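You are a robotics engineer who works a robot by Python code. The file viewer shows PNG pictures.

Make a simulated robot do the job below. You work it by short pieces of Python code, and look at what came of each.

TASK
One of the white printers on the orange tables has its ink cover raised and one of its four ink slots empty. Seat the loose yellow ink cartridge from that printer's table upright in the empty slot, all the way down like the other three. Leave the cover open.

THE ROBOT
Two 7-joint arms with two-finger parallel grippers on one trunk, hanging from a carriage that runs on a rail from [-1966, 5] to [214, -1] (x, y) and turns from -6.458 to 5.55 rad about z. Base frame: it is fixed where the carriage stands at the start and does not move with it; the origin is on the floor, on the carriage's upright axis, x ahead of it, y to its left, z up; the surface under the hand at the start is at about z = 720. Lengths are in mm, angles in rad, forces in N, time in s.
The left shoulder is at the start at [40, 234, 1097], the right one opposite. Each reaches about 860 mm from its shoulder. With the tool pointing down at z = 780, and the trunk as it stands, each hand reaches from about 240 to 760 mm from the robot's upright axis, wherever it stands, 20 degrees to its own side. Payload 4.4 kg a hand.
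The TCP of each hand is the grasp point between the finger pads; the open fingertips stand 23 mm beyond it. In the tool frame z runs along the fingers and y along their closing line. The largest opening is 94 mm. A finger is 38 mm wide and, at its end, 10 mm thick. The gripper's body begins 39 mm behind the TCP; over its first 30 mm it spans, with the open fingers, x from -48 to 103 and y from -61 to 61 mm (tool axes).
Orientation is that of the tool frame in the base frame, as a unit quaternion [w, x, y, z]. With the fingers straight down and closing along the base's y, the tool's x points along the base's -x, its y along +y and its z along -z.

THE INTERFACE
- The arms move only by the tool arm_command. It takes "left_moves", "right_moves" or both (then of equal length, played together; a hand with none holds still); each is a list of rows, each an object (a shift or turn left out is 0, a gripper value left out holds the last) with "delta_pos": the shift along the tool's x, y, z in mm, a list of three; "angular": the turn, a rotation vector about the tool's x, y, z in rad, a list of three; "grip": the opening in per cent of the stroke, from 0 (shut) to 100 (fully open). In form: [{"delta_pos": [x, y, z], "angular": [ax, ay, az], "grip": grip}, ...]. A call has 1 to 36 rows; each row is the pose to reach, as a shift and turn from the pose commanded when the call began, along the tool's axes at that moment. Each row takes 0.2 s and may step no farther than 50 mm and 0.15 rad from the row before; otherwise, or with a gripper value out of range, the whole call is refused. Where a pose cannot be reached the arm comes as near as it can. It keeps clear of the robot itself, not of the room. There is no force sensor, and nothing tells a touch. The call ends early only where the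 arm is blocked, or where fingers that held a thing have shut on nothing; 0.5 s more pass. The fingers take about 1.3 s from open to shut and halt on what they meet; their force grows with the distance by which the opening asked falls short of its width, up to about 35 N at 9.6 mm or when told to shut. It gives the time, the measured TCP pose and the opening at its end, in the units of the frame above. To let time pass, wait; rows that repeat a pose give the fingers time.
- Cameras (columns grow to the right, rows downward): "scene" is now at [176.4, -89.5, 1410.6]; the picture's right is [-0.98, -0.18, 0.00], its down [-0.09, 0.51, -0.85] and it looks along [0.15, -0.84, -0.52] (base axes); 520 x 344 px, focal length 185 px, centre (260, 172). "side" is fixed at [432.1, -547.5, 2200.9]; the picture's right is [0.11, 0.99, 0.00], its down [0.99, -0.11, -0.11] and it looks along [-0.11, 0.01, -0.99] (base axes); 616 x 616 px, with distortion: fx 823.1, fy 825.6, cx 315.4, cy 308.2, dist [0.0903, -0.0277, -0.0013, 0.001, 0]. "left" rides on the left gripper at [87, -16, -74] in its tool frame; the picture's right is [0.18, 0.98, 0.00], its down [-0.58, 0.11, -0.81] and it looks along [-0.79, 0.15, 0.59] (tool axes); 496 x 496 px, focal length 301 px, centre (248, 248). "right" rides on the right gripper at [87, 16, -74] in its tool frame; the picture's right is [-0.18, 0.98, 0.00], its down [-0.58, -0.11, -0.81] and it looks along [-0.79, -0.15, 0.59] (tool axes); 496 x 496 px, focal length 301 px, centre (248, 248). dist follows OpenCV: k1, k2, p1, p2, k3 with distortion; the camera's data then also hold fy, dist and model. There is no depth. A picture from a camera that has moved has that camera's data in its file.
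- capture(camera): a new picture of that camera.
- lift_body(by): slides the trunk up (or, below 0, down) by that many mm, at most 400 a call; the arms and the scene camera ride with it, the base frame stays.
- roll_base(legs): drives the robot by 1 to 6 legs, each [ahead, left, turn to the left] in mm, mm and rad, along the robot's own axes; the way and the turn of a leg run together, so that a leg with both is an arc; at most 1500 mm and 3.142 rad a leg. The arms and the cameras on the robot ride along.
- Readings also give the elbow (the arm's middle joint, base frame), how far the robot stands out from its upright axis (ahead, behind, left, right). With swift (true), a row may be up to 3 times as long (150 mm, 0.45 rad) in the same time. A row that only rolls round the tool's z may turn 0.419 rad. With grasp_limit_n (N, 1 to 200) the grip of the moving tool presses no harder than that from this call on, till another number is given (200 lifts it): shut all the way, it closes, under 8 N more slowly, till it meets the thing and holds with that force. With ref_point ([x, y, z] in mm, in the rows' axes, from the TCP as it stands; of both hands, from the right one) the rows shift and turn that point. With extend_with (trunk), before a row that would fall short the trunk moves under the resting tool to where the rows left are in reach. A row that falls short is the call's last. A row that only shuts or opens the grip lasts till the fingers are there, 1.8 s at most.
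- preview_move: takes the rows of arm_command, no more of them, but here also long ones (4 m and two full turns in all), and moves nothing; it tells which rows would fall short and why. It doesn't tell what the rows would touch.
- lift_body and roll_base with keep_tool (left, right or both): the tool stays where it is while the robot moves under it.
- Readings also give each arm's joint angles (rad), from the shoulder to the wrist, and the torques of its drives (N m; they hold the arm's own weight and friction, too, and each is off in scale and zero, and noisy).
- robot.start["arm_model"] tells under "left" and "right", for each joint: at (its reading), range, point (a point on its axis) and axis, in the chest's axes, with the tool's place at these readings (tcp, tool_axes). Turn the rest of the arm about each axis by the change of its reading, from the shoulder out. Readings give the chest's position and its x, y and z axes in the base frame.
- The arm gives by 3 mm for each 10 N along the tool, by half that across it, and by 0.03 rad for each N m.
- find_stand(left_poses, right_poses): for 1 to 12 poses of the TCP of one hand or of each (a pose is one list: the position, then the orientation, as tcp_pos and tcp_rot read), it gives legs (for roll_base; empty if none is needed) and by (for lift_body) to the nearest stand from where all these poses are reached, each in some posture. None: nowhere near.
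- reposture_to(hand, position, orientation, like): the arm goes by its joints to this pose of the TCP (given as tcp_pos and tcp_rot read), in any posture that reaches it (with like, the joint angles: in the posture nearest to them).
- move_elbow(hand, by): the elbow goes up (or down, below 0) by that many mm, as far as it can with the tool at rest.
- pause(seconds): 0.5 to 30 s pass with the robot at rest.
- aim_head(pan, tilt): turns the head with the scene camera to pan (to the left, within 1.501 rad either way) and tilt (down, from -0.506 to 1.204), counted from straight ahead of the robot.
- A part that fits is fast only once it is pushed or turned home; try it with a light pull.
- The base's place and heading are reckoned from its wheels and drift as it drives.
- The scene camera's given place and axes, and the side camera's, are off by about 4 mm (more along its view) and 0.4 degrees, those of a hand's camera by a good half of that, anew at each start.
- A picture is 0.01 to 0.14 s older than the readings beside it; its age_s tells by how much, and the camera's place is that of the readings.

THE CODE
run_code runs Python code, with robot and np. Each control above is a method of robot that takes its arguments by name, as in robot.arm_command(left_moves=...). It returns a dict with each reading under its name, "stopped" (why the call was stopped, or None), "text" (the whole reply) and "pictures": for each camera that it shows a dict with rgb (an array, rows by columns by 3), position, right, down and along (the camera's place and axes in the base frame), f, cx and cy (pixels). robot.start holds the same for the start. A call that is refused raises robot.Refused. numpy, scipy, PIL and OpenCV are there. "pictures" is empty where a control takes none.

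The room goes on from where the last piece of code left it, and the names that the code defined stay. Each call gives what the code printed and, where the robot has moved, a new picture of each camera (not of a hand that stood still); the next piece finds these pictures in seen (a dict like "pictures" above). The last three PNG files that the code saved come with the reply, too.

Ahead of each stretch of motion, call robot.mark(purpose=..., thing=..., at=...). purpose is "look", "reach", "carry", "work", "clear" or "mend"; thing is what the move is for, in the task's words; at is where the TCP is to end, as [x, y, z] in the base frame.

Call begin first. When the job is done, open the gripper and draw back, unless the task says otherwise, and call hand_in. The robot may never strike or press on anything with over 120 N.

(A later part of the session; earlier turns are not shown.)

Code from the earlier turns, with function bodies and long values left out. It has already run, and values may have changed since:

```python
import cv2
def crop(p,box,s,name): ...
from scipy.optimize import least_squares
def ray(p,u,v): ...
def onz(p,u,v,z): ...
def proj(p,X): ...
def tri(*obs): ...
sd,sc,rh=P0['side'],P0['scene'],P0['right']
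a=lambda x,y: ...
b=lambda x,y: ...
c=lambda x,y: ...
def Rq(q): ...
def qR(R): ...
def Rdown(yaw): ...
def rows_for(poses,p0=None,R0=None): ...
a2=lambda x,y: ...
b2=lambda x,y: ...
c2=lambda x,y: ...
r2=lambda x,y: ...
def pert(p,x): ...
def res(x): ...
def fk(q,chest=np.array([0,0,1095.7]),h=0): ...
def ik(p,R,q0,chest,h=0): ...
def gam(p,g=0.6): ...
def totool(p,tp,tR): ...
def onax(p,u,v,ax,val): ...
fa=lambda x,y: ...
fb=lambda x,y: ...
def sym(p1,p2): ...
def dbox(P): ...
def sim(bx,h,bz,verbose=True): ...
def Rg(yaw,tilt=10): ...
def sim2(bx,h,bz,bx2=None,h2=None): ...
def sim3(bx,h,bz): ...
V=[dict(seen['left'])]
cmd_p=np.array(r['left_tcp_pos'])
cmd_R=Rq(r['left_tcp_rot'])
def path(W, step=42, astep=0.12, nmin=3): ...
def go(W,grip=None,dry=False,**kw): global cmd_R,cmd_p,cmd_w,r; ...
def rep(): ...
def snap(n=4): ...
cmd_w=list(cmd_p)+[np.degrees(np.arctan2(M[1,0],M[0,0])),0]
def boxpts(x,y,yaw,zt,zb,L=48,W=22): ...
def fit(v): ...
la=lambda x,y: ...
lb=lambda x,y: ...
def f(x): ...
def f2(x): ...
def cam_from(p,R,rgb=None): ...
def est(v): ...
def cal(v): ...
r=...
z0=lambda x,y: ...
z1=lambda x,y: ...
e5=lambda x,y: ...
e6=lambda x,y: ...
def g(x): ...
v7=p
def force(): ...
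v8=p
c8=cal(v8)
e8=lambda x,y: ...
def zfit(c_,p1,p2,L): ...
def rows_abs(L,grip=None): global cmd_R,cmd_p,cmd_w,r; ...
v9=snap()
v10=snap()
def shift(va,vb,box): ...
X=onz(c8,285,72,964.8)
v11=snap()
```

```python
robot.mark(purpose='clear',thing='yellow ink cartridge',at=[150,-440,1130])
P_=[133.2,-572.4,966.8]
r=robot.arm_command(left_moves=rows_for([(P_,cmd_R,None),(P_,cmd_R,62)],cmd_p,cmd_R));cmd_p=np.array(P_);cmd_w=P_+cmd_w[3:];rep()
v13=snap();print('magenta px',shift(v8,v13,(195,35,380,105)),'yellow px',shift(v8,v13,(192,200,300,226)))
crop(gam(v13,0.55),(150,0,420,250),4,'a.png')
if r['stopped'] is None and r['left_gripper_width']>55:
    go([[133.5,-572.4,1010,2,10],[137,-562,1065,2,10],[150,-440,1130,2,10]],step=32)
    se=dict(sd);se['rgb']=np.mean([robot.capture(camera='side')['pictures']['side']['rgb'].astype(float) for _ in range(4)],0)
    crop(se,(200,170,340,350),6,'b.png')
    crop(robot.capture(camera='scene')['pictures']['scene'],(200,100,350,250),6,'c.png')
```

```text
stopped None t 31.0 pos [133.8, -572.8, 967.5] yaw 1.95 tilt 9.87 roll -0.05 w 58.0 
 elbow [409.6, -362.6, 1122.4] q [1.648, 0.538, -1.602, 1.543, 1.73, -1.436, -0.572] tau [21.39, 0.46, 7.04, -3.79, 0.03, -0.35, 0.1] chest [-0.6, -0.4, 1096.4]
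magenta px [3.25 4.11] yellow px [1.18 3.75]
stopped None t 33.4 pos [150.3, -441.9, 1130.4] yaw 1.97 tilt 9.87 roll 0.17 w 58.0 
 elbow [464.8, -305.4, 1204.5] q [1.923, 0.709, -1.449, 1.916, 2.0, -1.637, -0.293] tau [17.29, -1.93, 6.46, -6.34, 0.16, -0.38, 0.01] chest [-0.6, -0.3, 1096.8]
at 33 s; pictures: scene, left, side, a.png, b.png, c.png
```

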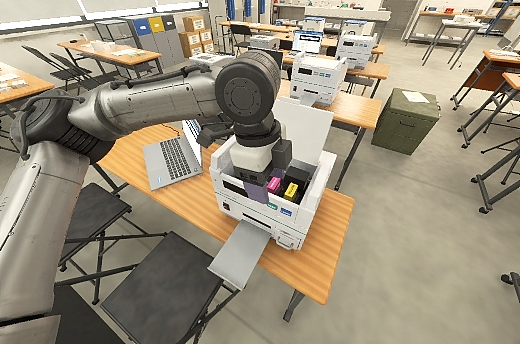

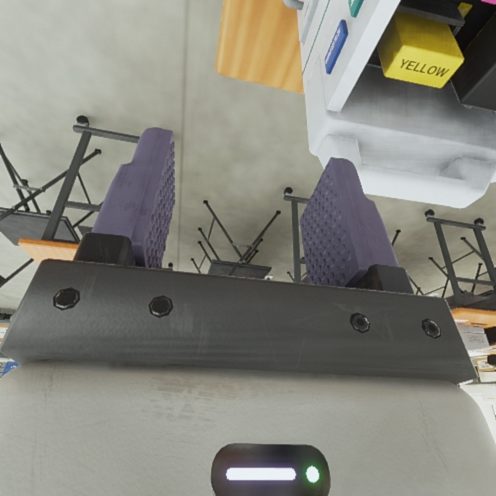

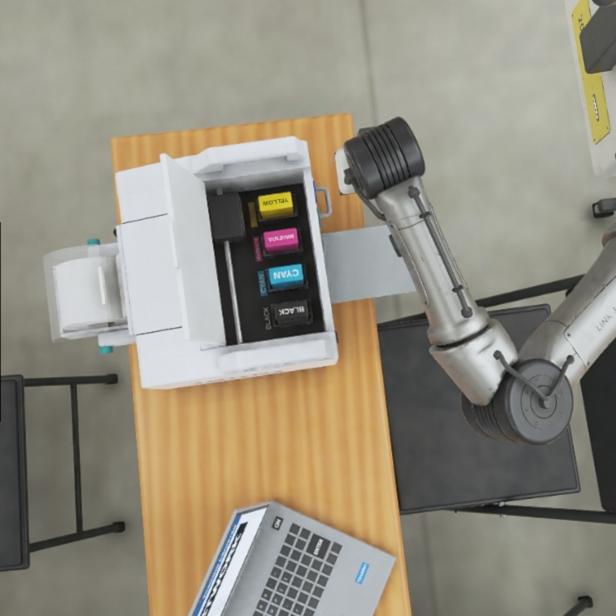

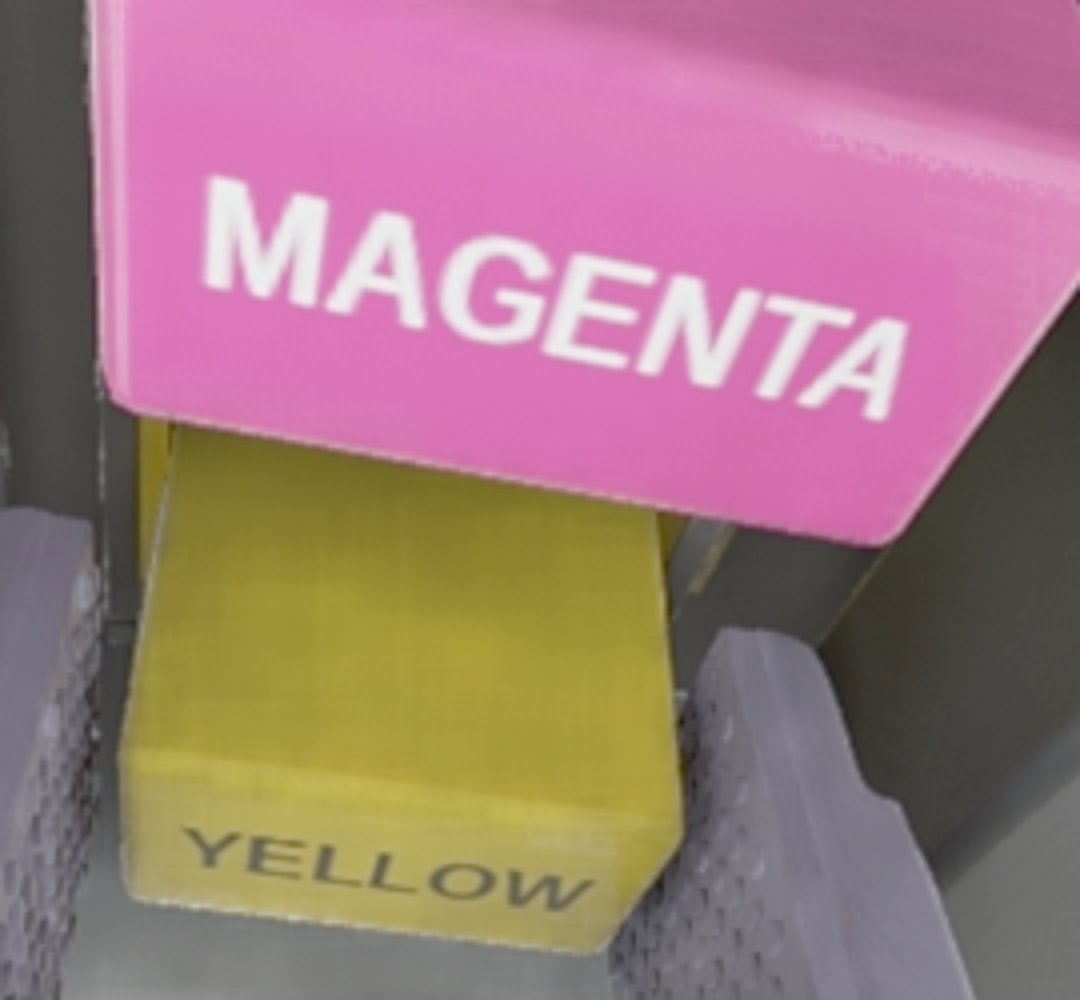

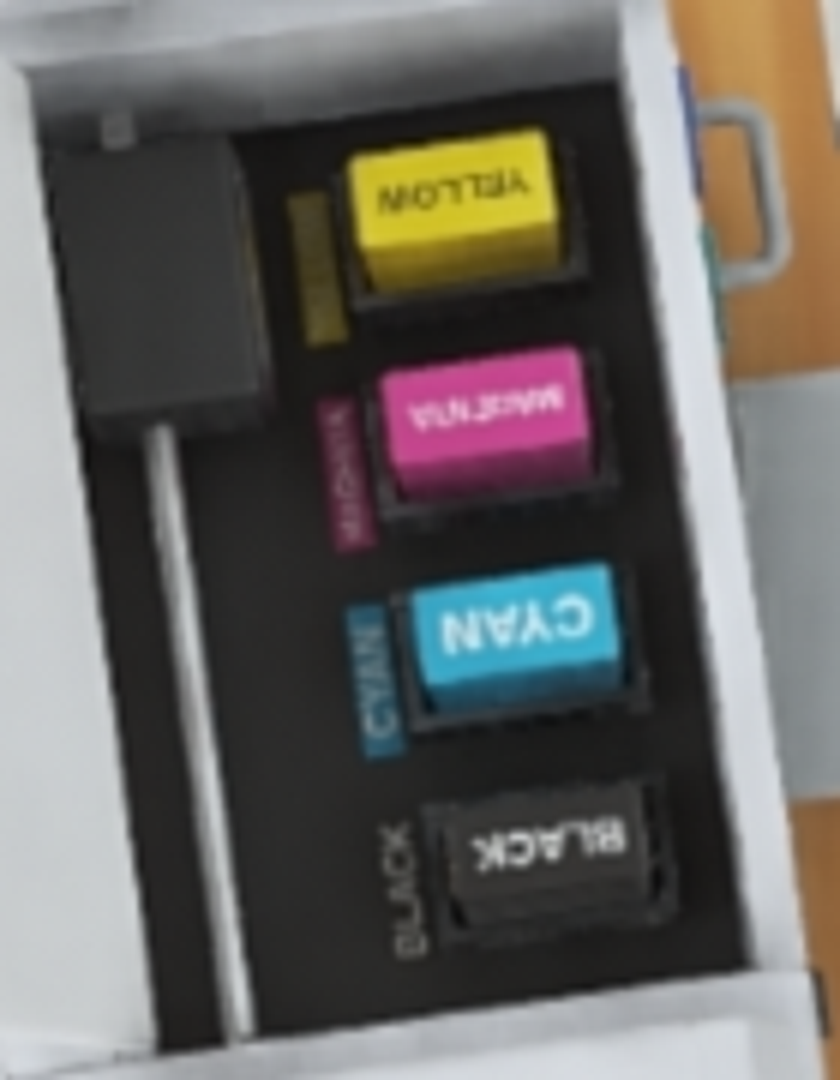

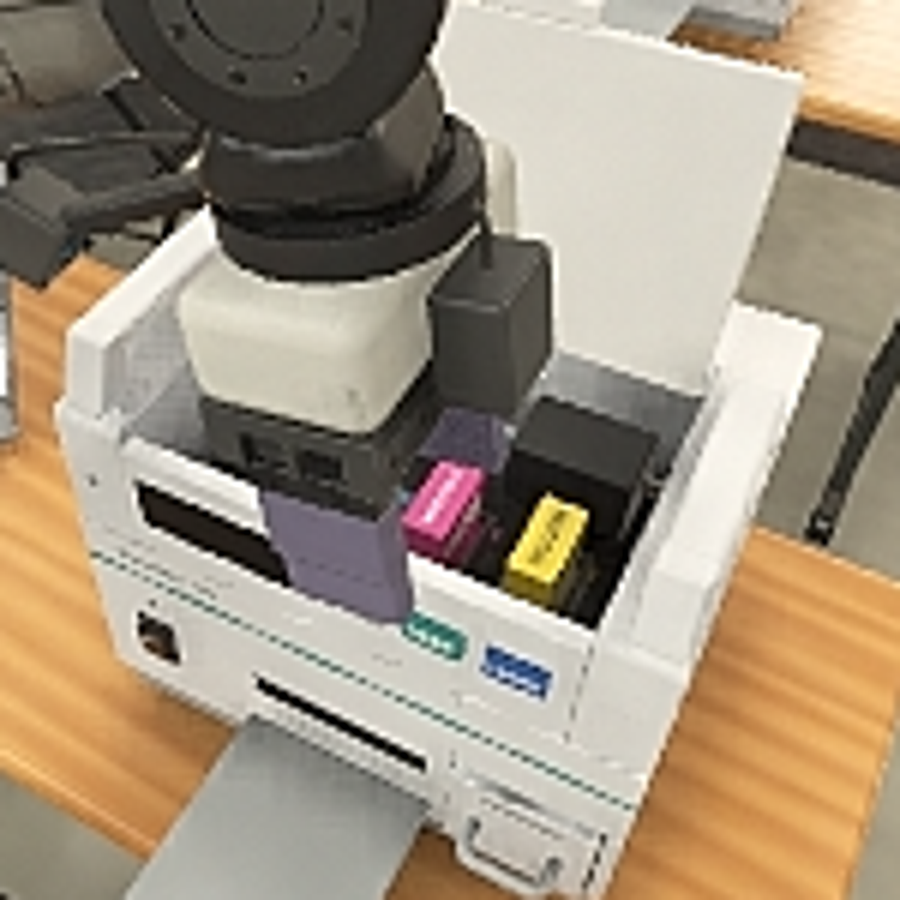

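Request:
hand_in()

```text
Handed in.
```

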